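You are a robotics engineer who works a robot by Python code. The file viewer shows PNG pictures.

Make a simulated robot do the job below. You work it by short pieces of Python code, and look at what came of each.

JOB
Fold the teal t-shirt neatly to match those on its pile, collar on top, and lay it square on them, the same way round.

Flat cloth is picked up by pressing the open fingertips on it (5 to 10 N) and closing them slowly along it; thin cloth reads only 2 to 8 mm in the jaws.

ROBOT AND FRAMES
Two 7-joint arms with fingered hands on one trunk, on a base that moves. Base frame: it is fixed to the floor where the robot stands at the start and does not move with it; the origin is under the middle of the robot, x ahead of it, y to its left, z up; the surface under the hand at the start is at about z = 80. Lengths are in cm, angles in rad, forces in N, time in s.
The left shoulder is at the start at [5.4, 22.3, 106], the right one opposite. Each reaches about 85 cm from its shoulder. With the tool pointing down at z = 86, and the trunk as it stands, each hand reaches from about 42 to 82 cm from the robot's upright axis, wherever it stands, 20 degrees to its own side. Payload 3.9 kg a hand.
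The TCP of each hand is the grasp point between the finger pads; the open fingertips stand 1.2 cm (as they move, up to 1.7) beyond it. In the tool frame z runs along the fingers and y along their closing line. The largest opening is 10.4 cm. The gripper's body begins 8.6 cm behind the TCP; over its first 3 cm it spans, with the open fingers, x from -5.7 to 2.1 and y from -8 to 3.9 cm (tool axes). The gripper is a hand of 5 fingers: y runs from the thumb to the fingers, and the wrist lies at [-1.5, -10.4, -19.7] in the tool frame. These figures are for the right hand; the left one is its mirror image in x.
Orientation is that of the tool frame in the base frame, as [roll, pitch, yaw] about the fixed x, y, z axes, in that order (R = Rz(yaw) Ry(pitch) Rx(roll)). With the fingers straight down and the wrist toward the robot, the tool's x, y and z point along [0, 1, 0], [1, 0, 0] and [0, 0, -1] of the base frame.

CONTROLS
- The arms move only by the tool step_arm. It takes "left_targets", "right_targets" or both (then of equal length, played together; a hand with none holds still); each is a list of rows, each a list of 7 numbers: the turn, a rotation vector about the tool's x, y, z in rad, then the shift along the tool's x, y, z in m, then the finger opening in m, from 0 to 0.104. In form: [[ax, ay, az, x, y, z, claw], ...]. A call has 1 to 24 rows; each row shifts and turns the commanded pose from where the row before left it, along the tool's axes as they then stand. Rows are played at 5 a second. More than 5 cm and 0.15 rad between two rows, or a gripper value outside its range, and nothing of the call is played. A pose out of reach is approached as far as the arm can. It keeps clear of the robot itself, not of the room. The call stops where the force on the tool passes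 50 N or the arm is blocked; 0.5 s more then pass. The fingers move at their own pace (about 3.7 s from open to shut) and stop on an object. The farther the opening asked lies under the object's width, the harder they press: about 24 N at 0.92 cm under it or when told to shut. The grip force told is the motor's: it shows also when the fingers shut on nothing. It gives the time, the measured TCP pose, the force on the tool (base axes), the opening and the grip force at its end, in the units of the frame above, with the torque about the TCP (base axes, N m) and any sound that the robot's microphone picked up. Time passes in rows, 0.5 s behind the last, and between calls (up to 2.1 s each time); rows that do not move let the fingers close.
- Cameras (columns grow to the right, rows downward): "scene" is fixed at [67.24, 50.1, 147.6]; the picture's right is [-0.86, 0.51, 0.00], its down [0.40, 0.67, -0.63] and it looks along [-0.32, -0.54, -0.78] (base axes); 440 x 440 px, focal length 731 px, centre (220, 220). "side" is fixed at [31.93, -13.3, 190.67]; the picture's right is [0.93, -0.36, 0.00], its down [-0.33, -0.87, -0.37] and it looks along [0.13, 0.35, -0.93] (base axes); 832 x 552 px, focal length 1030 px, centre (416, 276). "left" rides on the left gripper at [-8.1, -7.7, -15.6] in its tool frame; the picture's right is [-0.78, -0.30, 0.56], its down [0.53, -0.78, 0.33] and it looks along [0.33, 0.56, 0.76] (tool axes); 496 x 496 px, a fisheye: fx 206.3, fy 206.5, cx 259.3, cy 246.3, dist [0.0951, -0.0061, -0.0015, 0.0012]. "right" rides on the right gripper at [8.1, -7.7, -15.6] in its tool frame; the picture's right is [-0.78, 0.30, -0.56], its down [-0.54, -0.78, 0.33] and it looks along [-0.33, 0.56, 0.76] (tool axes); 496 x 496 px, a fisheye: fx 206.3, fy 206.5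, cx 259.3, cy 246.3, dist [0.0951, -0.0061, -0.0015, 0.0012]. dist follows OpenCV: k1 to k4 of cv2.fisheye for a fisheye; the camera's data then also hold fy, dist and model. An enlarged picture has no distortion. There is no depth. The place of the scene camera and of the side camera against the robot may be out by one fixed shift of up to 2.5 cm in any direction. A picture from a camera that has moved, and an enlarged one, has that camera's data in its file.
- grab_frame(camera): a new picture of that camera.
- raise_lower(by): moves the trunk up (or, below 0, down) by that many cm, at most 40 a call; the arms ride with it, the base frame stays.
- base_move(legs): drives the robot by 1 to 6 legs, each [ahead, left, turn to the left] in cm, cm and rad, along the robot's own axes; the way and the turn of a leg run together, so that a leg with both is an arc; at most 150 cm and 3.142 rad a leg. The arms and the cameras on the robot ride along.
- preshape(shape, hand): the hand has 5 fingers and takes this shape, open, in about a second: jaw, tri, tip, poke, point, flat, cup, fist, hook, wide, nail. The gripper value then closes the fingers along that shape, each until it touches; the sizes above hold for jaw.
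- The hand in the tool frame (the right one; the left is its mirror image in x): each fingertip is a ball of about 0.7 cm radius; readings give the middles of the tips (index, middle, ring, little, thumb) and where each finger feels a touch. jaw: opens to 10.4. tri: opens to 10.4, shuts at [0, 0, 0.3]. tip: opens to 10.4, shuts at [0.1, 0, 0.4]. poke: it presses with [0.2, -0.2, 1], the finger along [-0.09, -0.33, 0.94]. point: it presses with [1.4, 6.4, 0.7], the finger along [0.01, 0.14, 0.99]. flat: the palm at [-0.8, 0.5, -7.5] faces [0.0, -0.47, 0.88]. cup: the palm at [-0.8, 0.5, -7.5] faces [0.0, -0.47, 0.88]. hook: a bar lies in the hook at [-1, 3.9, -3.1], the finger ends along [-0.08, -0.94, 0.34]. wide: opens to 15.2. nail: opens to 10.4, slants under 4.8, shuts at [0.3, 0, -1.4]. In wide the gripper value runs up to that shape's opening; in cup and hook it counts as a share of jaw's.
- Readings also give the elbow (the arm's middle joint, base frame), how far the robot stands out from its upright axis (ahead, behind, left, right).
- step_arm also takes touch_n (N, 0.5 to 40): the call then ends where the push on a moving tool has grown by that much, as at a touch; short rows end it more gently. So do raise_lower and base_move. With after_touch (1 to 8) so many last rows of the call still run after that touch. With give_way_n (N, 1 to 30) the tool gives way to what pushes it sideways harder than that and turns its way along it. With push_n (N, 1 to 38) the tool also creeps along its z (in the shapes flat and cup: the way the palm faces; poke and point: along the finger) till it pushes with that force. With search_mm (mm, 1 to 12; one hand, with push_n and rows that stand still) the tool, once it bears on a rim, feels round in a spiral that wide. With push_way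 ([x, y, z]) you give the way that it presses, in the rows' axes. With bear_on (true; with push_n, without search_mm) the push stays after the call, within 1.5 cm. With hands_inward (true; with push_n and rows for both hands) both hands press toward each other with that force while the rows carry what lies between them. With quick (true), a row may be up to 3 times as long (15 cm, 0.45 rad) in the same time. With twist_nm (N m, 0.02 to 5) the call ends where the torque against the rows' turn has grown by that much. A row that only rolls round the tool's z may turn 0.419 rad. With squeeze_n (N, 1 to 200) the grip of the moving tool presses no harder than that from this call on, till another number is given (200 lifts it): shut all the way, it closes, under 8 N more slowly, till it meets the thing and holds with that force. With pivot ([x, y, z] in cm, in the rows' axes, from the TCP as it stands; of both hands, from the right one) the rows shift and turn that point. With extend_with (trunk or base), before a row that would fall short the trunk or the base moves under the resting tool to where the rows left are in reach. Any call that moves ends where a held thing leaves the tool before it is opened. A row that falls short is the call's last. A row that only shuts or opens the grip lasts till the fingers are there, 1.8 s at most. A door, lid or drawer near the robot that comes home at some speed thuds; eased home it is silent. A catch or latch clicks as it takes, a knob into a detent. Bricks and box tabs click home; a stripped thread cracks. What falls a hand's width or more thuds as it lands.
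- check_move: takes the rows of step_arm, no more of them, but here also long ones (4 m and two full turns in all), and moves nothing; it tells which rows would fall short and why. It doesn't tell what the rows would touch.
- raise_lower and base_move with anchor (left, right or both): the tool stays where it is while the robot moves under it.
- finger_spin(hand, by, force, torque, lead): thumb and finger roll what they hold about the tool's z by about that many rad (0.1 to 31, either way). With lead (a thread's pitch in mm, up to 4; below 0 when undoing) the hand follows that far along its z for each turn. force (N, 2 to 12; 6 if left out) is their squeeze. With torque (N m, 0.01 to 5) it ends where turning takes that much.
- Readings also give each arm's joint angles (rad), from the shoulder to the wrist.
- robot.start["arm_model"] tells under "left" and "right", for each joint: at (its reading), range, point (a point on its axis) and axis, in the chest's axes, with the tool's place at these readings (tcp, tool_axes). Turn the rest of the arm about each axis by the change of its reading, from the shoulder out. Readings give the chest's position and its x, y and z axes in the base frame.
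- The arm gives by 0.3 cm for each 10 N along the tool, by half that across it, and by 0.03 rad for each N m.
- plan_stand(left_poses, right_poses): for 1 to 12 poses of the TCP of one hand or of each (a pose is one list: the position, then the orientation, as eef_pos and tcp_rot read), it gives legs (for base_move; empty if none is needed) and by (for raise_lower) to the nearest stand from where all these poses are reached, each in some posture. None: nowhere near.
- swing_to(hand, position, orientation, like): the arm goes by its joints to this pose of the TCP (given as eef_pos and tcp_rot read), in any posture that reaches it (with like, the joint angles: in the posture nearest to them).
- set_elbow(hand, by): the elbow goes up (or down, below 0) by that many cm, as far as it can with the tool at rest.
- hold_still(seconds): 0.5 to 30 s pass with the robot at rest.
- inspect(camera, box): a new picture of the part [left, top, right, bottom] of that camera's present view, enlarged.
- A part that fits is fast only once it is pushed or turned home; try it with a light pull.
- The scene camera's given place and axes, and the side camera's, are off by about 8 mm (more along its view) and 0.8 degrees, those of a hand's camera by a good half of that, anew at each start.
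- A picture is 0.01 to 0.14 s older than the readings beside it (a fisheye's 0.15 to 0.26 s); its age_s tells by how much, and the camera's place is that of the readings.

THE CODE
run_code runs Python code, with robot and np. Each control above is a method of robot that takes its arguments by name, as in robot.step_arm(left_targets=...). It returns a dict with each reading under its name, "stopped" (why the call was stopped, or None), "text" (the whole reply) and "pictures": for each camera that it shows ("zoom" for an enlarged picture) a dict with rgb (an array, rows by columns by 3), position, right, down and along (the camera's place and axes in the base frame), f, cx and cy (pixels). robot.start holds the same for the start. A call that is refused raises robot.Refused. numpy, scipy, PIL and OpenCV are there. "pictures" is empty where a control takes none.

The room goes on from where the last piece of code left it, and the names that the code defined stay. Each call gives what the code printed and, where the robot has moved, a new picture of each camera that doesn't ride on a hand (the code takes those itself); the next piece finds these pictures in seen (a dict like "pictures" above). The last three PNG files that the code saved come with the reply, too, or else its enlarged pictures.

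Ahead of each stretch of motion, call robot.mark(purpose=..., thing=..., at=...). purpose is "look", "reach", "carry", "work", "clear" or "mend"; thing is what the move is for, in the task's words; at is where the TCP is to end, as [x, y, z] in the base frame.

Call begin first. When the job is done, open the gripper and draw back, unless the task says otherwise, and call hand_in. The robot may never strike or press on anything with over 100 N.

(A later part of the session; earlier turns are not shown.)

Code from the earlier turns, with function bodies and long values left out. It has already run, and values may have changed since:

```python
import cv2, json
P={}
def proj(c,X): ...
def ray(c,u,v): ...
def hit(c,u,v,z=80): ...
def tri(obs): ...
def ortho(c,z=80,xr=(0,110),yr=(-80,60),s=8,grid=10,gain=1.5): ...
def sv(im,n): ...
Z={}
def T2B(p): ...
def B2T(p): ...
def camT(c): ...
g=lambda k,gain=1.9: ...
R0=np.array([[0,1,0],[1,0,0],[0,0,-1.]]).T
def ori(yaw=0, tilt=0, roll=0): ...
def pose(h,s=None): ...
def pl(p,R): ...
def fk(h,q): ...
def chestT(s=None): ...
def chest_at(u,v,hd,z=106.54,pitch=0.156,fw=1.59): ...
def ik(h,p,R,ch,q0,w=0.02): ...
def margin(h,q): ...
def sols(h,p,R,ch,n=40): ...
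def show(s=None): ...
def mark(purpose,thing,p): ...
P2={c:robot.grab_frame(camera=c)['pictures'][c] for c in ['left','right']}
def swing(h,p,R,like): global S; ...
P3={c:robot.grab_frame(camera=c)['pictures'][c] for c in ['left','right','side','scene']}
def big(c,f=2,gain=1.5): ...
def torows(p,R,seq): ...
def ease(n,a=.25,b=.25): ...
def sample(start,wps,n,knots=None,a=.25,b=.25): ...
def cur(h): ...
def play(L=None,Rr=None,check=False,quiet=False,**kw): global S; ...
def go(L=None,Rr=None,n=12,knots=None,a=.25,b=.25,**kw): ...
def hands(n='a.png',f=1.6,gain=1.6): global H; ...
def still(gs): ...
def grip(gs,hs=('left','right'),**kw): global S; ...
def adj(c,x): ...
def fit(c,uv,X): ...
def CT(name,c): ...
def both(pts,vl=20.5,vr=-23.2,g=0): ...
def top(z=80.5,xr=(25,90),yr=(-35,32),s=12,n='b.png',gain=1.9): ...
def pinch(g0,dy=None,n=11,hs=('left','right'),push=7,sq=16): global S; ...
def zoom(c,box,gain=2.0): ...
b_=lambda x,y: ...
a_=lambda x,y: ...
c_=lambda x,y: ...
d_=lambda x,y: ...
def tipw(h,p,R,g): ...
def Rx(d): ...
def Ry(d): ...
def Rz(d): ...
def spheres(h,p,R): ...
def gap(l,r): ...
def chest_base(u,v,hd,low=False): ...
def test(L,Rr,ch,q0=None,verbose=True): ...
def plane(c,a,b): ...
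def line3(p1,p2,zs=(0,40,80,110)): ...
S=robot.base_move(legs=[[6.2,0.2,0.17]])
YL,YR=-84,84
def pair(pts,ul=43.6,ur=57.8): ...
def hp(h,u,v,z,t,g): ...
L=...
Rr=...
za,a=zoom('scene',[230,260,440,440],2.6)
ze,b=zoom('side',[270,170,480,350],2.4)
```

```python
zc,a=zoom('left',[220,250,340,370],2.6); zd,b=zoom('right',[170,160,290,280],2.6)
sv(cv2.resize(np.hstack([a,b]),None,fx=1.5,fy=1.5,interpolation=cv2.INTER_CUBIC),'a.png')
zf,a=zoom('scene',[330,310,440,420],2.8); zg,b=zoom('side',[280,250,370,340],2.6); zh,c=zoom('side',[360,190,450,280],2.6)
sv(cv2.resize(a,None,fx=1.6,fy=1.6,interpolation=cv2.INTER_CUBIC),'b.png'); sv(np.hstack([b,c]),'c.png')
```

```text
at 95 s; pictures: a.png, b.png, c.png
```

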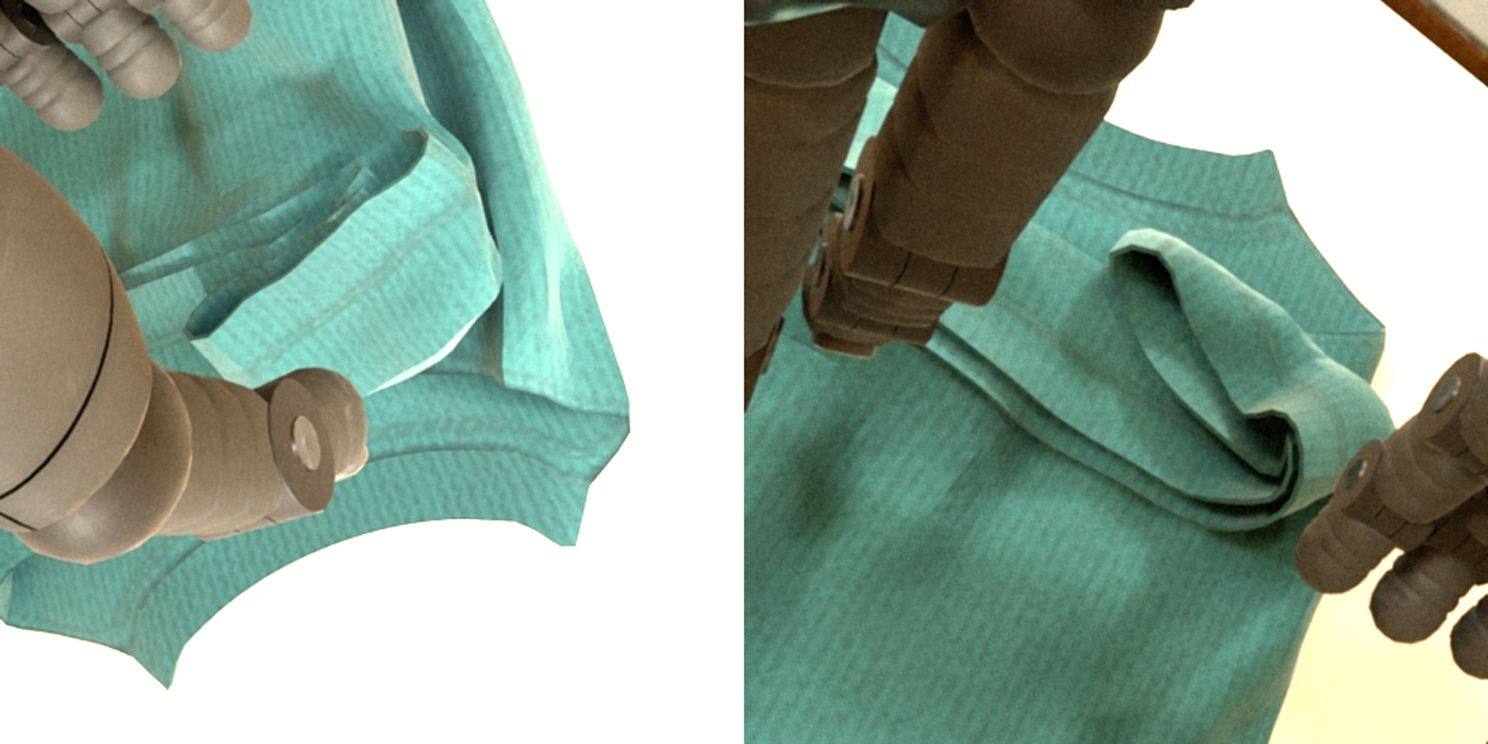

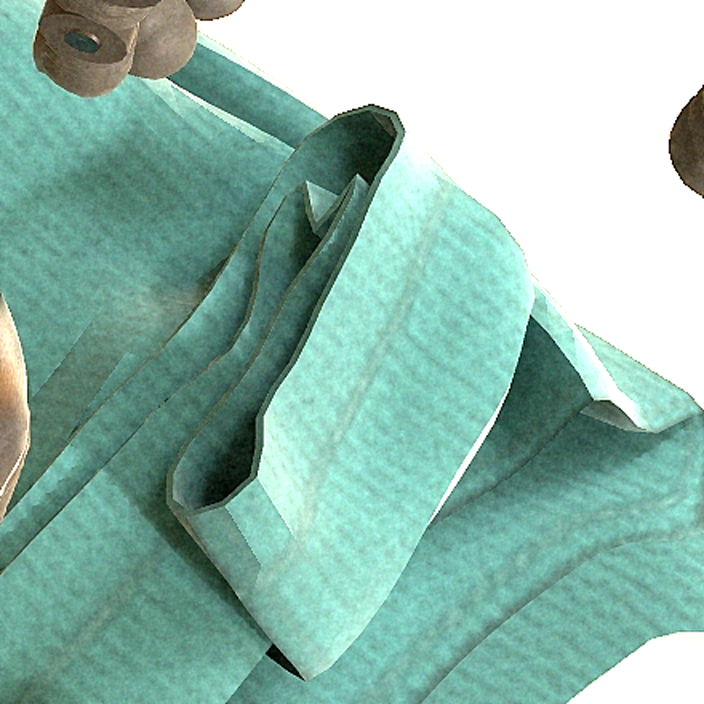

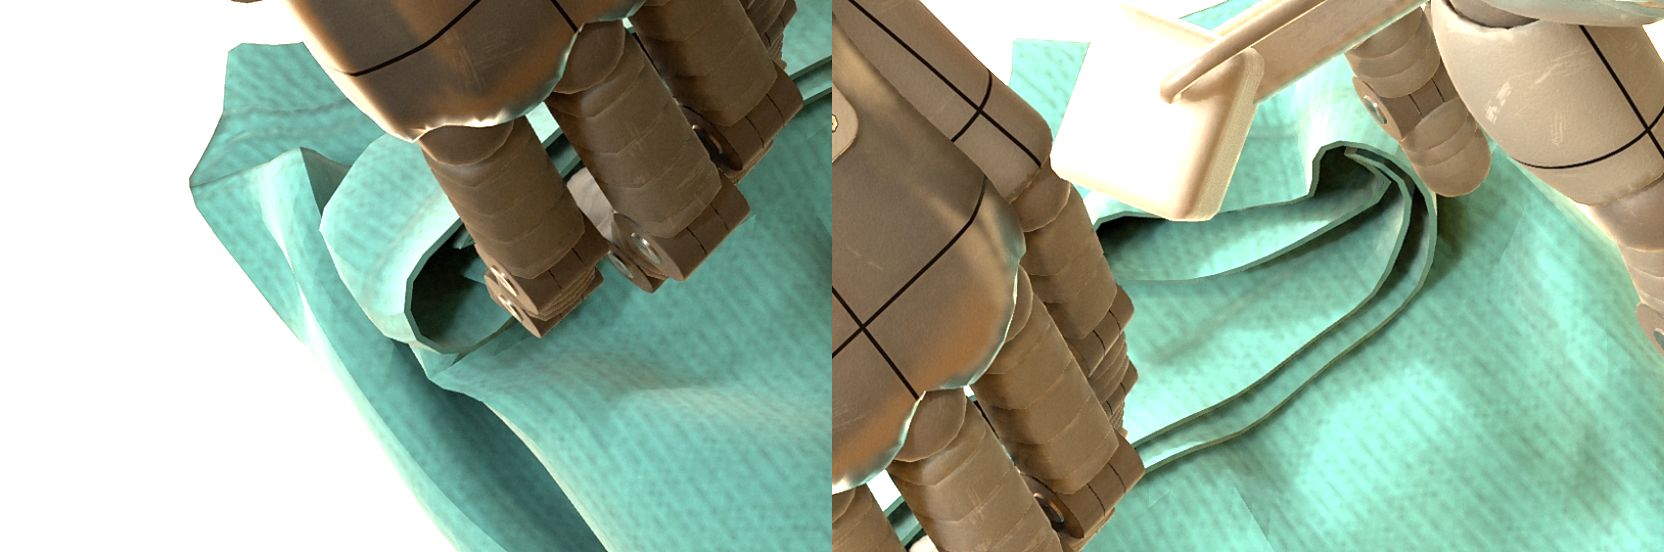

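```python
C=camT(zc);D=camT(zd);B=CT('scene',zf);E=CT('side',zg);E2=CT('side',zh)
b_=lambda x,y:(B,x/1.6,y/1.6)
print('near flap seam end',tri([b_(178,508),c_(192,337)]))
print('near crease top',tri([b_(395,112),c_(422,133),(E,412,335)]))
print('flap bend inner',tri([b_(307,680),c_(250,392)]))
print('far flap kink',tri([d_(1245,412),(E2,1310-832,195)]))
print('far hem outer',tri([d_(1298,470),(E2,1428-832,200)]))
print('collar tip far',tri([c_(168,687),d_(1270,152)]), 'near',tri([c_(575,545),(E,238,45)]))
for z in (81.5,82,82.5): print(z,hit(D,*d_(1100,467)[1:],z),hit(E2,1250-832,430,z),hit(C,*c_(130,272)[1:],z),hit(B,*b_(10,535)[1:],z),hit(D,*d_(925,345)[1:],z))
```

```text
near flap seam end (array([49.46, 16.31, 83.98]), [0.31, 0.31])
near crease top (array([41.92, 14.77, 84.56]), [0.15, 0.24, 0.25])
flap bend inner (array([49.45, 18.32, 82.01]), [0.35, 0.35])
far flap kink (array([55.96, 16.41, 83.54]), [0.09, 0.09])
far hem outer (array([58.91, 16.57, 79.76]), [0.46, 0.46])
collar tip far (array([54.72, 23.58, 80.55]), [0.13, 0.13]) near (array([43.43, 22.98, 80.36]), [0.09, 0.09])
81.5 [54.17 14.19 81.5 ] [52.52 14.12 81.5 ] [52.56 13.82 81.5 ] [50.22 13.93 81.5 ] [49.65 14.68 81.5 ]
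82 [54.06 14.1  82.  ] [52.4  13.95 82.  ] [52.2  13.97 82.  ] [50.45 14.02 82.  ] [49.63 14.58 82.  ]
82.5 [53.95 14.01 82.5 ] [52.28 13.79 82.5 ] [51.84 14.12 82.5 ] [50.69 14.11 82.5 ] [49.6  14.48 82.5 ]
at 95 s; pictures: none, as the robot has not moved
```

```python
RL=Rx(14)@ori(-88); RR_=Rx(-22)@ori(88)
lane=[(11.3,85.5),(11.6,82.0),(14,81.75),(18,81.6),(22,81.45),(23.6,82.2),(24.3,86)]
kn=[0,5,9,11.5,15.5,19.5,21.5,25]
Lw=[tipw('left',[45.0,v,z],RL,6) for v,z in lane]; Rw=[tipw('right',[56.0,v,z],RR_,6) for v,z in lane]
L1=sample(cur('left'),Lw[:2],9); R1=sample(cur('right'),Rw[:2],9)
L2=sample(Lw[1],Lw[2:],19,np.array(kn[2:])-9,.1,.15); R2=sample(Rw[1],Rw[2:],19,np.array(kn[2:])-9,.1,.15)
print([gap(l,r) for l,r in zip(L1+L2,R1+R2)][::3])
play(L1+L2,R1+R2,check=True)
```

```text
[(4.4, (5, 0)), (3.5, (6, 6)), (3.2, (6, 6)), (3.2, (6, 6)), (3.2, (6, 6)), (3.2, (6, 6)), (3.2, (6, 6)), (3.2, (6, 6)), (3.2, (6, 6)), (3.2, (6, 6))]
every row is in reach
left fingertips at the last pose, as now bent (base frame): [[33.3, 37.2, 86.7], [34.9, 37.7, 86.7], [36.4, 38.1, 87.1], [38.1, 38.3, 88.2], [31.3, 44.1, 88.5]]
right fingertips at the last pose, as now bent (base frame): [[43.6, 40.7, 86.7], [45.3, 41.3, 86.8], [46.8, 41.9, 87.2], [48.0, 43.0, 88.2], [46.2, 34.4, 89.6]]
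at 95 s; pictures: scene, side
```

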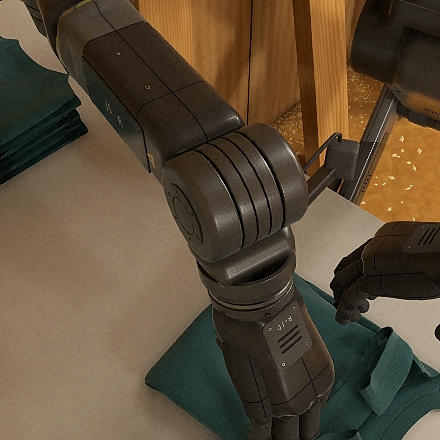

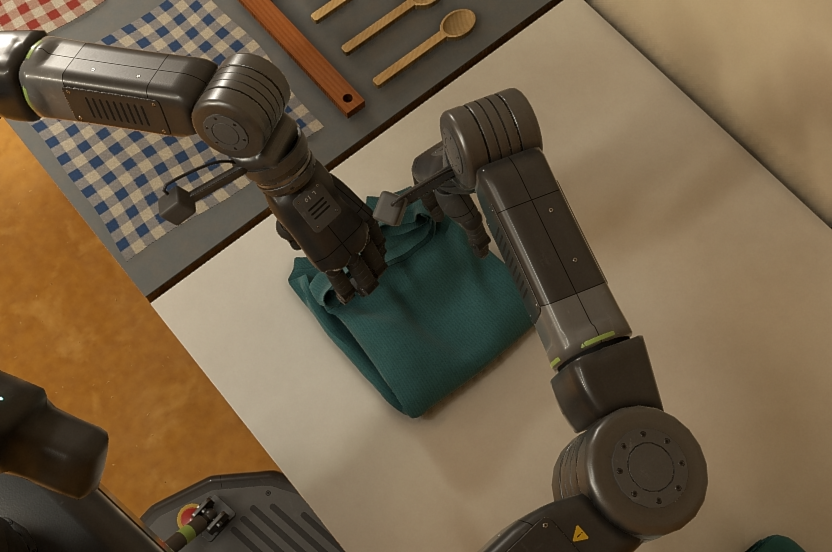

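```python
mark('work','teal t-shirt (smooth the hem)',Lw[-1][0])
play(L1,R1)
play(L2,R2)
hands(gain=1.9); F=top(z=81.5,gain=1.6,xr=(30,75))
```

```text
t 97.1 stopped None
left [44.02 15.   83.98] z [-0.    0.24 -0.97] y [ 0.04 -0.97 -0.24] F [-0.28  0.1   0.5 ] w 5.92 g 0.0 q [ 1.16  0.66 -1.35  1.9   1.41 -1.26 -0.54] el [ 27.61  45.17 105.  ]
right [54.95  8.34 84.47] z [ 0.   -0.37 -0.93] y [ 0.04  0.93 -0.37] F [ 0.03 -0.22 -0.4 ] w 5.83 g 0.0 q [ 1.33  0.27 -1.46  1.41  1.35 -1.3  -0.25] el [ 45.69 -22.71 107.8 ]
t 101.5 stopped None
left [44.   27.83 88.03] z [ 0.    0.24 -0.97] y [ 0.03 -0.97 -0.24] F [-0.41  0.04  0.5 ] w 5.98 g 0.1 q [ 1.18  0.95 -1.23  1.88  1.63 -1.35 -0.86] el [ 20.71  51.25 108.7 ]
right [54.91 21.1  88.42] z [-0.   -0.37 -0.93] y [ 0.03  0.93 -0.37] F [-0.19 -0.25 -0.6 ] w 5.85 g 0.1 q [ 1.46 -0.14 -1.5   0.94  1.46 -1.3  -0.31] el [ 44.34  -9.45 111.7 ]
at 102 s; pictures: scene, side, a.png, b.png
```

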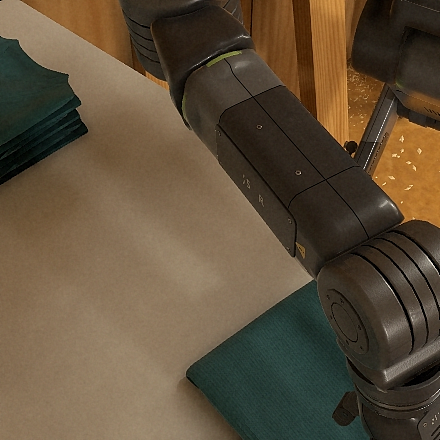

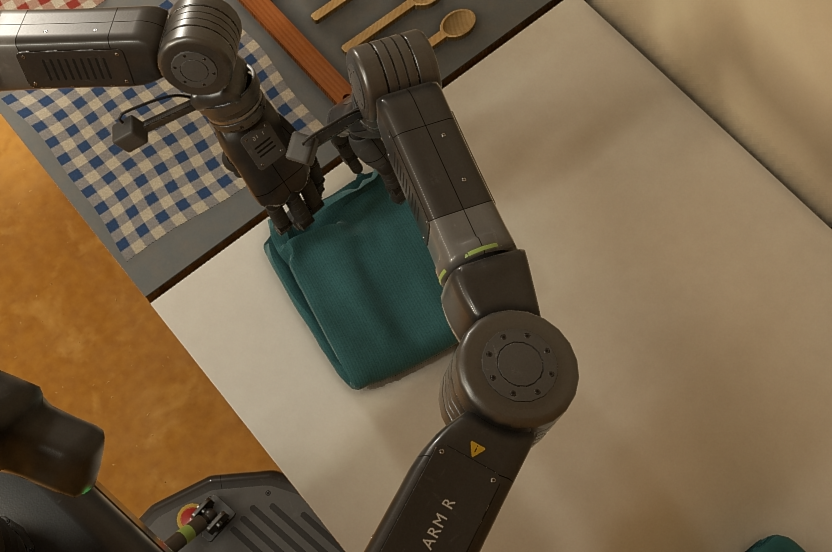

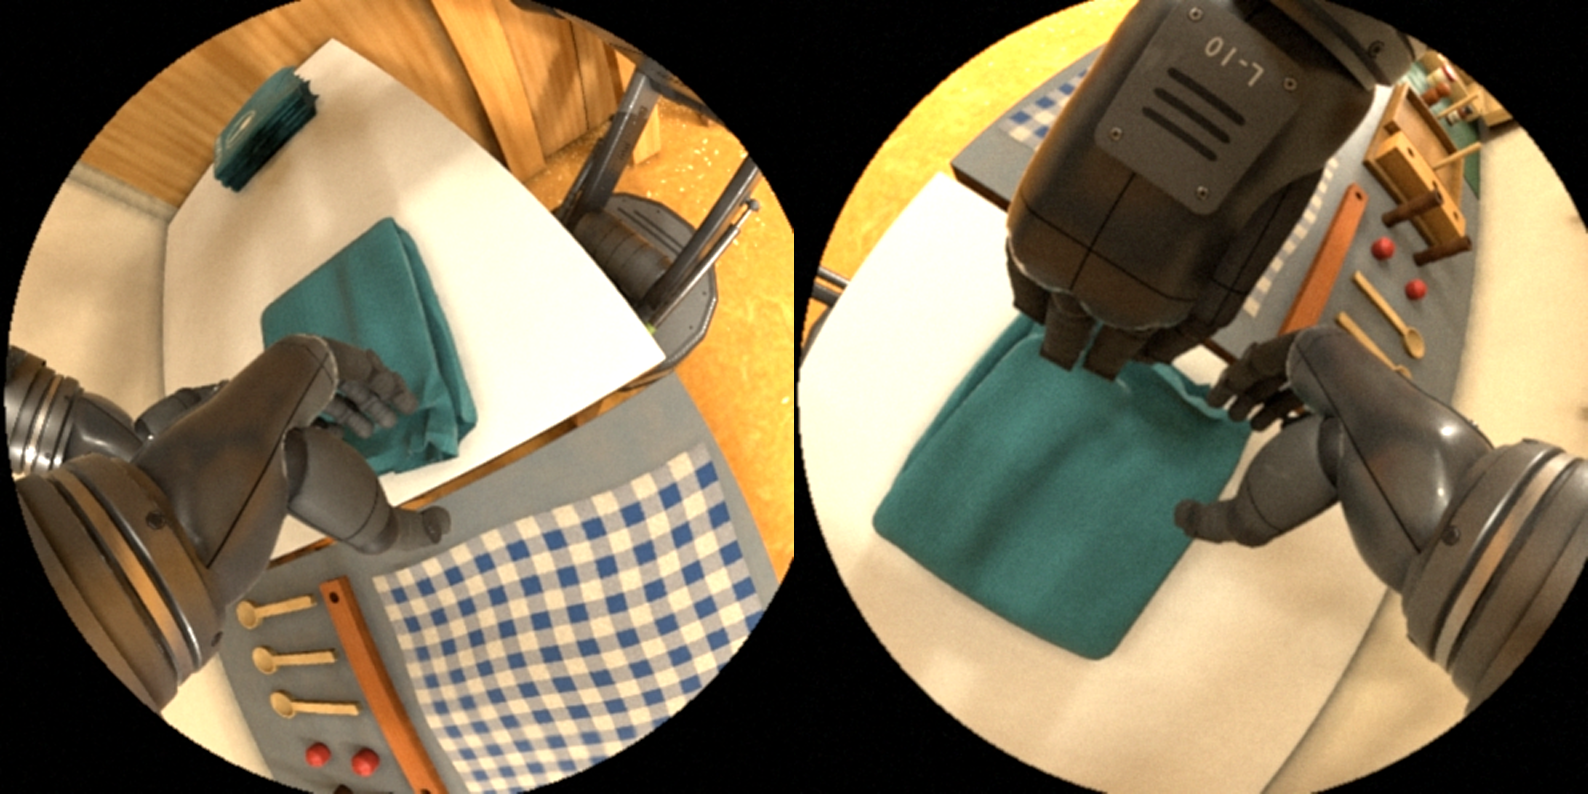

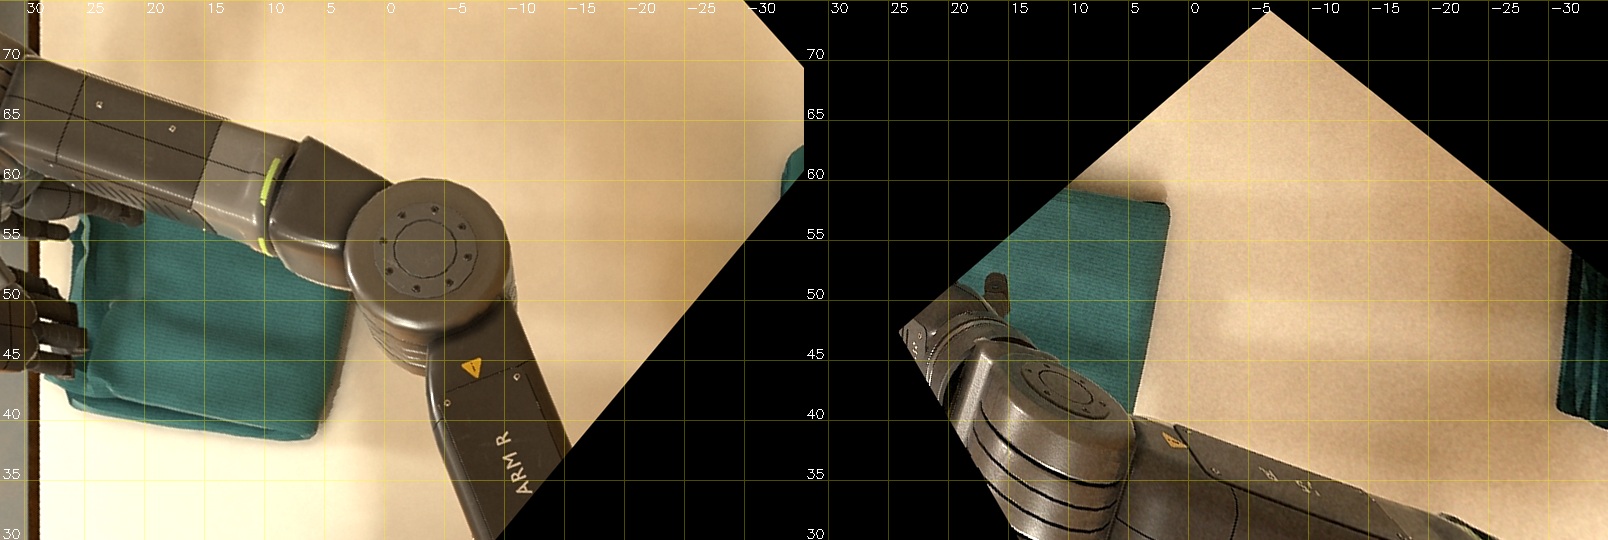

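```python
def inv(im_uv,c,z,xr,yr,s):  # ortho pixel -> camera pixel
    X=[xr[1]-im_uv[1]/s, yr[1]-im_uv[0]/s, z]; return (c,*proj(c,X))
r3=camT(P3['right']); r2=camT(P2['right']); l0=camT(P['left']); za_=CT('scene',Z['a'])
xr,yr=(30,70),(-62,-26)
print('spoon bowl',tri([inv((290,295),r3,85,xr,yr,16),inv((862-576,292),r2,85,xr,yr,16),inv((220,256),l0,85,(30,70),(-68,-28),14)]))
print('collar tip L',tri([inv((762-576,518),r2,85,xr,yr,16),(za_,177,141)]))
print('collar tip R',tri([inv((934-576,519),r2,85,xr,yr,16),(za_,47,51)]))
print('bottom corner',hit(za_,228,288,80.4),hit(r2,*inv((612-576,480),r2,85,xr,yr,16)[1:],80.4))
ims=[ortho(c,z=85.6,xr=(32,68),yr=(-60,-28),s=16,grid=2,gain=2.2) for c in [r3,r2,l0]]
sv(np.hstack(ims),'a.png')
zc,a=zoom('left',[200,220,320,340],2.3); zd,b=zoom('side',[255,160,415,280],2.4)
sv(np.hstack([cv2.resize(a,(552,552)),b]),'b.png')
```

```text
spoon bowl (array([ 51.68, -43.71,  85.16]), [0.14, 0.02, 0.13])
collar tip L (array([ 37.62, -37.4 ,  85.06]), [0.11, 0.11])
collar tip R (array([ 37.57, -47.45,  85.57]), [0.14, 0.14])
bottom corner [ 40.33 -31.58  80.4 ] [ 40.23 -31.93  80.4 ]
at 102 s; pictures: a.png, b.png
```

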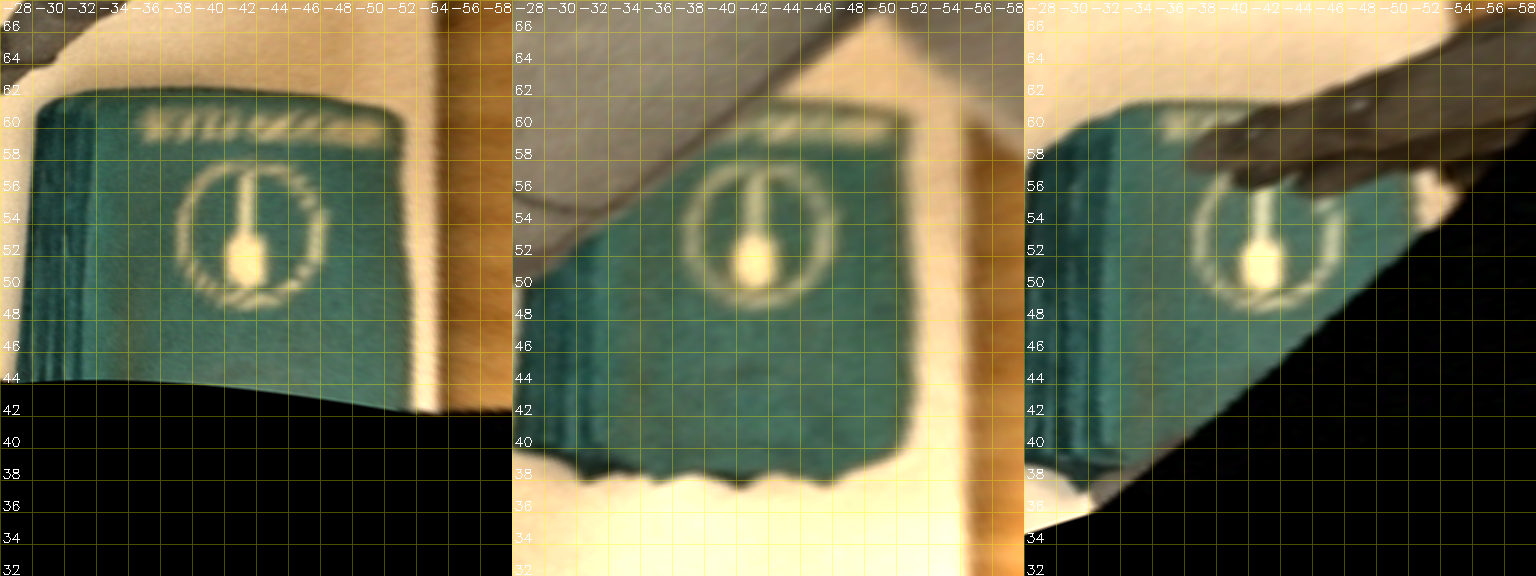

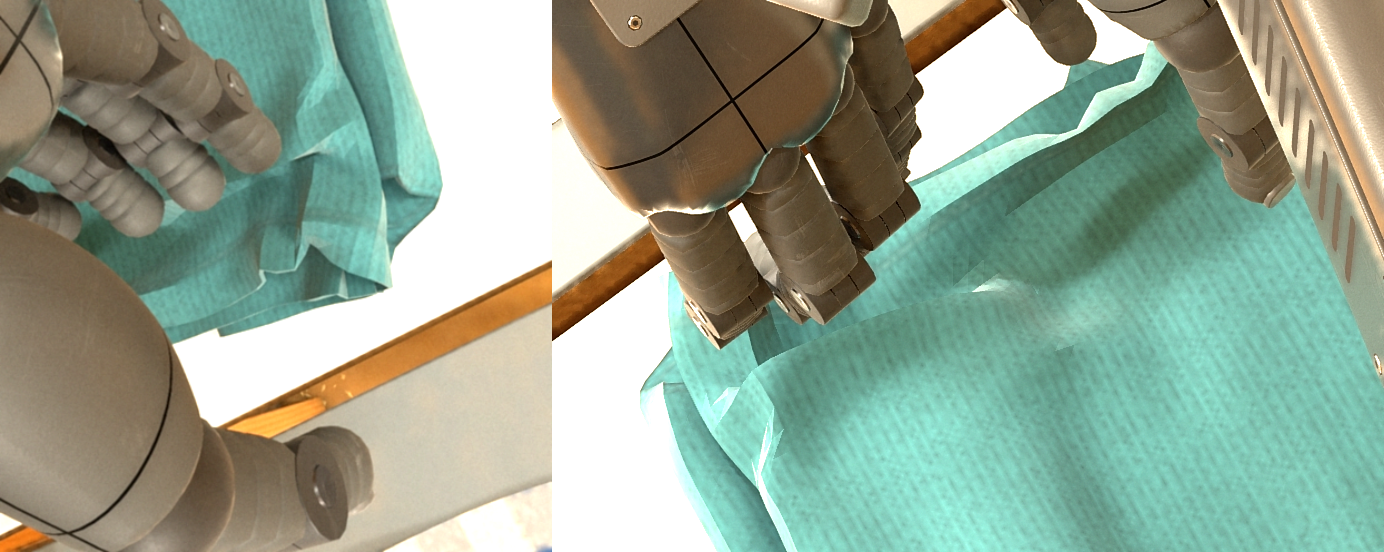

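```python
def duo(c,yaw,tilt=0,g=0,par=None):
    w,yl,rl,yr_,rr=par or PAR
    Rp=Rz(yaw)@Ry(-tilt); c=np.array(c,float)
    return (c+Rp@[0,w/2,0],Rp@Rx(-rl)@Rz(-yl)@R0,g),(c-Rp@[0,w/2,0],Rp@Rx(rr)@Rz(yr_)@R0,g)
for par in [(14.5,22,8,5,3),(15,22,8,5,3),(15,25,8,8,3),(15,20,10,10,5),(15,25,10,0,5),(15,25,12,0,0),(15,15,8,15,8)]:
    print(par,gap(*duo([0,0,0],0,par=par)))
PAR=(15,22,9,5,4)
gr=[duo([48.3,4.3,z],79) for z in (88,81.8)]+[duo([50,12,95],70,0),duo([50,8,111],55,0)]
Lg,Rg=zip(*gr)
qs0={'left':np.array([1.22,0.46,-1.34,2,0.96,-1.8,1.71]),'right':np.array(S['right_joint angles'])}
for b in [(8,0,10),(8,-5,10),(8,-10,10),(8,-10,0),(4,-10,0),(4,-10,10),(4,-5,5),(8,-15,0),(6,-12,-5),(2,-5,10)]:
    print(b,np.array(test(Lg[:2],Rg[:2],chest_base(*b),qs0,verbose=False)[:2]),np.array(test(Lg,Rg,chest_base(*b),qs0,verbose=False)[:2]),np.array(test(Lg,Rg,chest_base(*b,True),qs0,verbose=False)[:2]))
pp=[duo([u,-43.3,z],-2.5,t) for u,z,t in [(41,112,15),(50,101,0),(58,91,-12),(61,88,-20),(64,92,-20)]]
Lp,Rp=zip(*pp)
qs1={'left':np.array([1.9,0.3,-1.4,1.6,1.4,-1.4,1.0]),'right':np.array([1.5,0.6,-1.2,1.6,1.2,-1.4,.7])}
for b in [(8,-10,-25),(8,-10,-15),(8,-15,-20),(8,-15,-10),(8,-20,-15),(8,-20,-5),(10,-12,-15),(6,-18,-12)]:
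    print(b,np.array(test(Lp,Rp,chest_base(*b),qs1,verbose=False)[:2]),np.array(test(Lp,Rp,chest_base(*b,True),qs1,verbose=False)[:2]))
test(Lp,Rp,chest_base(8,-13,-15,True),qs1)
```

```text
(14.5, 22, 8, 5, 3) (0.3, (0, 0))
(15, 22, 8, 5, 3) (0.7, (0, 0))
(15, 25, 8, 8, 3) (1.7, (0, 0))
(15, 20, 10, 10, 5) (2.2, (0, 0))
(15, 25, 10, 0, 5) (2.0, (0, 0))
(15, 25, 12, 0, 0) (1.2, (0, 0))
(15, 15, 8, 15, 8) (2.4, (0, 0))
(8, 0, 10) [0.   0.03] [0.   0.03] [1.1  0.03]
(8, -5, 10) [0.   0.03] [0.   0.03] [0.62 0.03]
(8, -10, 10) [0.   0.03] [0.   0.03] [0.12 0.03]
(8, -10, 0) [0.06 0.03] [1.58 0.03] [2.61 0.03]
(4, -10, 0) [0.   0.03] [0.   0.03] [0.14 0.03]
(4, -10, 10) [0.   0.03] [0.   0.03] [0.   0.03]
(4, -5, 5) [0.   0.03] [0.   0.03] [0.   0.03]
(8, -15, 0) [0.   0.03] [1.75 0.03] [3.09 0.03]
(6, -12, -5) [0.   0.03] [1.7  0.03] [2.73 0.03]
(2, -5, 10) [0.   0.03] [0.   0.03] [0.   0.03]
(8, -10, -25) [0.7  0.09] [0.  0.2]
(8, -10, -15) [0.   0.32] [0.  0.3]
(8, -15, -20) [0.   0.25] [0.   0.21]
(8, -15, -10) [0.   0.15] [0.   0.29]
(8, -20, -15) [0.   0.11] [0.   0.24]
(8, -20, -5) [0.48 0.03] [0.   0.18]
(10, -12, -15) [0.   0.22] [0.   0.26]
(6, -18, -12) [0.   0.17] [0.  0.3]
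left [ 41.33 -35.81 112.  ] err 0.0 m 0.27 [ 2.31  0.   -1.3   1.85  1.25 -1.73  1.66] el [ 44.69  -1.76 124.49]
left [ 50.33 -35.81 101.  ] err 0.0 m 0.51 [ 2.01  0.15 -1.43  1.77  1.19 -1.49  1.52] el [ 49.98   1.73 115.53]
left [ 58.33 -35.81  91.  ] err 0.0 m 0.60 [ 1.79  0.19 -1.49  1.49  1.23 -1.28  1.27] el [ 51.49   2.81 108.16]
left [ 61.33 -35.81  88.  ] err 0.0 m 0.56 [ 1.71  0.16 -1.46  1.27  1.34 -1.25  1.07] el [ 51.4    1.66 105.74]
left [ 64.33 -35.81  92.  ] err 0.0 m 0.52 [ 1.77  0.11 -1.41  1.1   1.41 -1.3   0.94] el [ 51.08   0.25 107.76]
right [ 40.67 -50.79 112.  ] err 0.0 m 0.37 [ 1.79  1.31 -0.76  2.14  1.63 -1.5   0.58] el [  8.56 -68.85 108.01]
right [ 49.67 -50.79 101.  ] err 0.0 m 0.53 [ 1.64  1.08 -0.98  1.93  1.44 -1.48  0.53] el [ 16.55 -67.65 105.64]
right [ 57.67 -50.79  91.  ] err 0.0 m 0.56 [ 1.56  0.82 -1.13  1.54  1.35 -1.45  0.4 ] el [ 24.37 -64.08 102.92]
right [ 60.67 -50.79  88.  ] err 0.0 m 0.50 [ 1.58  0.65 -1.18  1.25  1.36 -1.51  0.29] el [ 28.77 -60.86 102.74]
right [ 63.67 -50.79  92.  ] err 0.0 m 0.45 [ 1.68  0.53 -1.17  1.04  1.37 -1.56  0.2 ] el [ 31.68 -58.25 105.36]
at 102 s; pictures: none, as the robot has not moved
```

```python
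PAR=(15,24,10,3,4); print(gap(*duo([0,0,0],0)))
pp=[duo([u,-43.3,z],-2.5,t) for u,z,t in [(41,112,5),(50,101,0),(58,91,-10),(61,88,-15)]]
Lp,Rp=zip(*pp)
def run(h,W,ch,q):
    o=[]
    for w in W:
        q,e,pts=ik(h,w[0],w[1],ch,q,w=0.05); o.append((e,margin(h,q),pts[3],pts[5],q))
    return o
res=[]
for low in (False,True):
  for bu in (6,9,12):
    for bv in (4,0,-4,-8):
      for hd in (-10,-20,-30):
        ch=chest_base(bu,bv,hd,low)
        a=run('left',Lp,ch,qs1['left']); b=run('right',Rp,ch,np.array([1.7,0.9,-1.35,1.9,1.3,-1.3,.7]))
        e=max(x[0] for x in a+b); m=min(x[1] for x in a+b); ev=min(x[2][1] for x in b)
        if e<0.1: res.append((ev,m,low,bu,bv,hd,min(x[3][1] for x in b),b[-1][4][3],a[-1][4][3]))
for r in sorted(res,reverse=True)[:22]: print(np.array(r))
```

```text
(1.8, (0, 0))
[-50.68   0.18   1.    12.     4.   -30.   -53.99   0.56   1.09]
[-51.58   0.03   1.     9.     4.   -20.   -53.99   0.71   0.59]
[-53.39   0.3    0.    12.     0.   -30.   -53.98   0.34   1.09]
[-54.48   0.31   1.     9.     0.   -30.   -53.99   0.51   1.19]
[-54.61   0.16   0.     9.     0.   -20.   -53.99   0.58   0.59]
[-54.65   0.14   0.    12.     0.   -20.   -53.99   0.86   0.8 ]
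[-54.67   0.28   1.    12.     0.   -30.   -53.99   0.81   1.3 ]
[-55.41   0.19   1.     6.     0.   -20.   -53.99   0.68   0.74]
[-55.57   0.16   1.     9.     0.   -20.   -53.99   0.92   0.92]
[-55.67   0.12   1.    12.     0.   -20.   -53.99   1.11   1.06]
[-57.38   0.32   0.    12.    -4.   -30.   -53.99   0.68   1.28]
[-57.99   0.3    1.     6.    -4.   -30.   -53.98   0.36   1.26]
[-58.41   0.27   1.     9.    -4.   -30.   -53.99   0.76   1.37]
[-58.62   0.25   0.    12.    -4.   -20.   -53.99   1.02   1.05]
[-58.62   0.24   1.    12.    -4.   -30.   -53.99   0.99   1.47]
[-58.63   0.29   0.     9.    -4.   -20.   -53.99   0.81   0.9 ]
[-58.7    0.3    0.     6.    -4.   -20.   -53.98   0.48   0.7 ]
[-59.29   0.03   0.     9.    -4.   -10.   -53.99   1.1    0.52]
[-59.33   0.3    1.     6.    -4.   -20.   -53.99   0.87   1.  ]
[-59.35   0.1    0.    12.    -4.   -10.   -53.99   1.26   0.77]
[-59.53   0.27   1.     9.    -4.   -20.   -53.99   1.07   1.14]
[-59.62   0.23   1.    12.    -4.   -20.   -53.99   1.24   1.26]
at 102 s; pictures: none, as the robot has not moved
```

```python
gr=[duo([48.3,4.3,z],79,0,5) for z in (89,81.8)]+[duo([52,10,95],72,0),duo([54,8,111],55,0)]
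Lg,Rg=zip(*gr)
test(Lg,Rg,chestT(),qs0)
L=sample(cur('left'),[([42,20,93],ori(-40,-5),5.5),([41,10,92],ori(15,0,-6),5),Lg[0]],24,[0,8,17,24],a=.15,b=.15)
Rr=sample(cur('right'),[([58,8,92],ori(86,-10),5.5),([58,1,91],ori(84,0,3),5),Rg[0]],24,[0,8,17,24],a=.15,b=.15)
print([gap(l,r)[0] for l,r in zip(L,Rr)],max(np.linalg.norm(r[:3]) for r in torows(*pose('left'),L)))
test(L[::3]+L[-1:],Rr[::3],chestT())
r=robot.check_move(left_targets=torows(*pose('left'),L[1::2]+[Lg[1]]+list(Lg[2:])),right_targets=torows(*pose('right'),Rr[1::2]+[Rg[1]]+list(Rg[2:]))); print(r['text'])
```

```text
left [40.94  5.73 89.  ] err 0.0 m 0.03 [ 1.6  -0.   -1.88  2.09  1.1  -1.98  2.93] el [ 39.22  26.5  115.62]
left [40.94  5.73 81.8 ] err 0.0 m 0.04 [ 1.49 -0.03 -2.04  1.99  0.95 -1.88  2.97] el [ 38.93  25.51 111.49]
left [44.87 12.32 95.  ] err 0.0 m 0.17 [ 1.79  0.29 -1.84  2.22  1.08 -1.84  2.63] el [ 36.43  35.59 121.79]
left [ 47.86  12.3  111.  ] err 0.0 m 0.27 [ 2.05  0.46 -1.55  2.13  1.3  -1.74  2.04] el [ 31.46  40.17 129.32]
right [55.66  2.87 89.  ] err 0.0 m 0.85 [ 1.25  0.64 -1.31  1.66  1.55 -1.03 -0.34] el [ 42.66 -34.6  107.38]
right [55.66  2.87 81.8 ] err 0.0 m 0.94 [ 1.14  0.62 -1.36  1.57  1.5  -0.92 -0.43] el [ 41.74 -33.95 104.21]
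right [59.13  7.68 95.  ] err 0.0 m 0.90 [ 1.39  0.5  -1.3   1.52  1.53 -1.09 -0.16] el [ 45.25 -29.83 110.46]
right [ 60.14   3.7  111.  ] err 0.0 m 0.70 [ 1.67  0.57 -1.21  1.58  1.56 -1.31  0.21] el [ 45.06 -32.1  118.99]
[3.4, 4.0, 5.0, 6.4, 7.6, 8.6, 9.5, 10.3, 10.8, 11.2, 11.7, 12.2, 12.5, 12.9, 13.1, 12.2, 10.9, 9.4, 7.7, 6.1, 4.4, 3.0, 2.2, 1.8] 0.12187924998790767
left [43.9  27.55 88.33] err 0.0 m 0.62 [ 1.18  0.96 -1.23  1.89  1.62 -1.33 -0.83] el [ 20.61  51.46 108.69]
left [43.11 25.03 90.72] err 0.0 m 0.48 [ 1.18  1.   -1.19  2.03  1.54 -1.25 -0.44] el [ 19.58  52.08 109.21]
left [42.29 21.68 92.72] err 0.0 m 0.31 [ 1.16  1.   -1.15  2.2   1.33 -1.21  0.1 ] el [ 19.38  52.11 108.98]
left [41.73 18.05 92.95] err 0.0 m 0.17 [ 1.11  0.91 -1.13  2.35  1.02 -1.33  0.67] el [ 21.28  50.55 106.88]
left [41.27 13.95 92.62] err 0.0 m 0.09 [ 1.06  0.7  -1.17  2.42  0.73 -1.63  1.17] el [ 25.6   46.15 103.45]
left [41.01 10.4  92.09] err 0.0 m 0.04 [ 1.02  0.45 -1.24  2.4   0.51 -1.97  1.56] el [ 29.47  39.58 100.05]
left [40.96  7.92 91.11] err 0.0 m 0.03 [ 1.45  0.26 -1.7   2.3   0.79 -1.98  2.35] el [ 36.7   34.82 111.22]
left [40.94  6.13 89.52] err 0.0 m 0.03 [ 1.59  0.05 -1.86  2.14  1.04 -1.98  2.83] el [ 38.99  28.11 115.26]
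left [40.94  5.73 89.  ] err 0.0 m 0.03 [ 1.6  -0.   -1.88  2.09  1.1  -1.98  2.93] el [ 39.22  26.5  115.62]
right [55.09 20.48 88.64] err 0.0 m 0.29 [ 1.46 -0.11 -1.5   0.96  1.46 -1.29 -0.31] el [ 44.72 -10.05 111.68]
right [56.55 15.34 90.38] err 0.0 m 0.50 [ 1.46  0.1  -1.46  1.19  1.47 -1.27 -0.29] el [ 46.39 -16.86 111.71]
right [57.82  9.97 91.8 ] err 0.0 m 0.71 [ 1.44  0.31 -1.4   1.37  1.51 -1.24 -0.31] el [ 46.51 -23.65 111.34]
right [58.    6.11 91.95] err 0.0 m 0.82 [ 1.39  0.46 -1.36  1.49  1.54 -1.19 -0.35] el [ 45.57 -28.59 110.45]
right [58.    2.76 91.6 ] err 0.0 m 0.86 [ 1.34  0.58 -1.32  1.56  1.58 -1.15 -0.4 ] el [ 44.17 -32.49 109.53]
right [58.    1.03 91.08] err 0.0 m 0.91 [ 1.29  0.65 -1.28  1.59  1.63 -1.1  -0.45] el [ 42.95 -34.78 108.61]
right [57.47  1.19 90.35] err 0.0 m 0.91 [ 1.27  0.66 -1.29  1.61  1.62 -1.07 -0.43] el [ 42.67 -35.09 108.15]
right [56.11  2.27 89.33] err 0.0 m 0.86 [ 1.26  0.65 -1.3   1.65  1.57 -1.04 -0.36] el [ 42.59 -34.88 107.58]
every row is in reach
left fingertips at the last pose, as now bent (base frame): [[44.2, 29.4, 110.8], [42.9, 30.5, 110.6], [41.6, 31.6, 110.7], [40.4, 32.8, 111.7], [38.9, 24.1, 110.3]]
right fingertips at the last pose, as now bent (base frame): [[55.9, 26.8, 110.7], [57.5, 26.4, 110.6], [59.2, 26.0, 110.9], [60.8, 25.8, 112.0], [54.8, 19.4, 110.8]]
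at 102 s; pictures: scene, side
```

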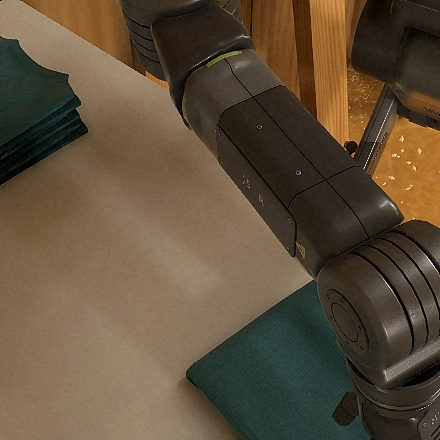

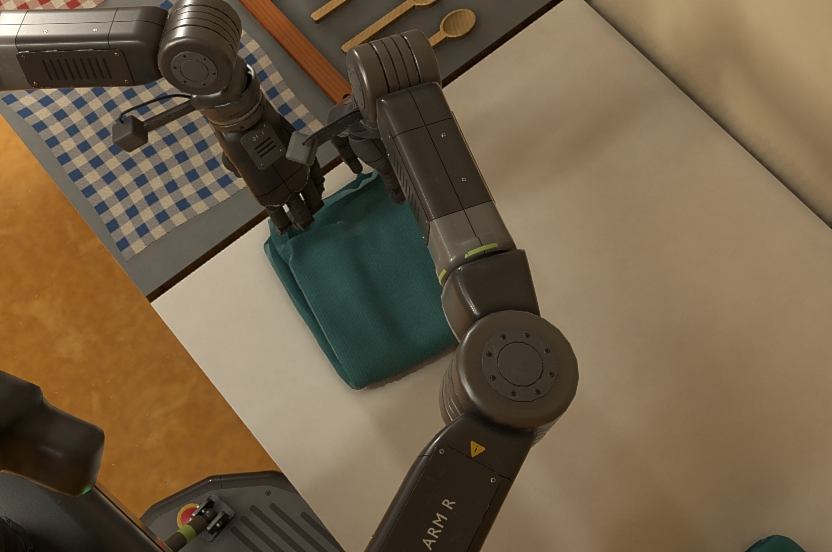

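```python
qsA={'left':np.array([1.45,0.26,-1.6,2.1,0.9,-1.7,2.0]),'right':np.array(S['right_joint angles'])}
for b in [(8,0,20),(8,0,30),(4,-3,20),(4,-3,30),(4,-8,25),(8,-8,25),(0,-5,20),(0,-8,10)]:
    ch=chest_base(*b); a=run('left',Lg[:2],ch,qsA['left']); c=run('right',Rg[:2],ch,qsA['right'])
    print(b,'L',[round(x[0],1) for x in a],a[0][4],a[1][4],a[1][2],'R',[round(x[0],1) for x in c],c[1][4],c[1][2])
```

```text
(8, 0, 20) L [np.float64(0.0), np.float64(0.0)] [ 1.55 -0.1  -1.84  2.01  0.98 -1.98  2.75] [ 1.43 -0.12 -2.    1.91  0.85 -1.88  2.79] [ 34.36  27.08 110.04] R [np.float64(0.0), np.float64(0.0)] [ 1.12  0.86 -1.39  1.74  1.47 -0.82 -0.3 ] [ 45.11 -35.4  106.1 ]
(8, 0, 30) L [np.float64(0.0), np.float64(0.0)] [ 1.47 -0.2  -1.79  1.93  0.86 -1.98  2.57] [ 1.37 -0.22 -1.95  1.83  0.74 -1.87  2.61] [ 29.8   27.91 108.19] R [np.float64(0.0), np.float64(0.0)] [ 1.14  1.12 -1.48  1.89  1.45 -0.69 -0.19] [ 48.1  -35.77 109.37]
(4, -3, 20) L [np.float64(0.0), np.float64(0.0)] [ 1.46  0.03 -1.75  1.95  0.83 -1.98  2.53] [ 1.35  0.01 -1.89  1.86  0.7  -1.87  2.57] [ 28.79  28.02 107.61] R [np.float64(0.0), np.float64(0.0)] [ 1.14  0.72 -1.34  1.53  1.52 -0.88 -0.4 ] [ 42.62 -34.34 105.11]
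(4, -3, 30) L [np.float64(0.0), np.float64(0.0)] [ 1.39 -0.11 -1.7   1.85  0.72 -1.96  2.36] [ 1.29 -0.11 -1.84  1.76  0.6  -1.84  2.4 ] [ 24.14  27.8  105.73] R [np.float64(0.0), np.float64(0.0)] [ 1.13  0.99 -1.4   1.7   1.53 -0.76 -0.29] [ 45.63 -35.28 107.76]
(4, -8, 25) L [np.float64(0.0), np.float64(0.0)] [ 1.4   0.12 -1.69  1.99  0.7  -1.95  2.36] [ 1.29  0.11 -1.82  1.89  0.57 -1.84  2.4 ] [ 24.11  27.77 105.87] R [np.float64(0.0), np.float64(0.0)] [ 1.14  0.72 -1.35  1.53  1.46 -0.85 -0.28] [ 45.31 -35.62 105.23]
(8, -8, 25) L [np.float64(0.0), np.float64(0.0)] [ 1.46  0.13 -1.78  2.12  0.78 -1.98  2.52] [ 1.35  0.11 -1.93  2.02  0.63 -1.87  2.56] [ 28.56  28.03 107.51] R [np.float64(0.0), np.float64(0.0)] [ 1.13  0.76 -1.38  1.69  1.34 -0.83 -0.11] [ 48.91 -36.89 105.17]
(0, -5, 20) L [np.float64(0.0), np.float64(0.0)] [ 1.41  0.08 -1.68  1.85  0.73 -1.94  2.35] [ 1.3   0.07 -1.79  1.76  0.61 -1.82  2.39] [ 23.74  27.64 106.12] R [np.float64(0.0), np.float64(0.0)] [ 1.16  0.6  -1.29  1.31  1.58 -0.93 -0.53] [ 39.63 -32.53 104.66]
(0, -8, 10) L [np.float64(0.0), np.float64(0.0)] [ 1.41  0.35 -1.67  2.03  0.74 -1.98  2.44] [ 1.3   0.33 -1.79  1.93  0.61 -1.87  2.48] [ 26.47  28.06 106.47] R [np.float64(0.0), np.float64(0.0)] [ 1.21  0.24 -1.29  0.99  1.59 -0.99 -0.67] [ 36.7  -30.21 104.34]
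at 102 s; pictures: none, as the robot has not moved
```

```python
PAR=(15,29,8,3,4); print(gap(*duo([0,0,0],0)))
lw,rw=duo([48.3,3.8,88.5],79,0,5)
mark('reach','teal t-shirt (folded, by its fold)',[41,5.3,82])
L=sample(cur('left'),[([42.5,20,92],ori(-40,-5),5.5),([41.5,10,90.5],ori(15,0,-5),5),lw],24,[0,8,17,24],a=.15,b=.15)
Rr=sample(cur('right'),[([58,8,92],ori(86,-10),5.5),([58,1,90.5],ori(84,0,3),5),rw],24,[0,8,17,24],a=.15,b=.15)
play(L,Rr)
hands(gain=1.9); F=top(z=81.5,gain=1.6,xr=(30,75))
```

```text
(2.3, (0, 0))
t 107.5 stopped None
left [40.89  5.13 88.34] z [ 0.14 -0.02 -0.99] y [0.64 0.76 0.07] F [ 0.16 -0.16  0.1 ] w 5.06 g 0.0 q [ 1.53  0.02 -1.85  2.09  1.01 -2.02  2.8 ] el [ 38.88  26.91 113.3 ]
right [55.72  2.27 88.57] z [-0.07  0.01 -1.  ] y [0.14 0.99 0.  ] F [0.16 0.16 0.3 ] w 5.06 g 0.0 q [ 1.25  0.65 -1.32  1.66  1.56 -1.02 -0.35] el [ 42.44 -34.92 107.4 ]
at 108 s; pictures: scene, side, a.png, b.png
```

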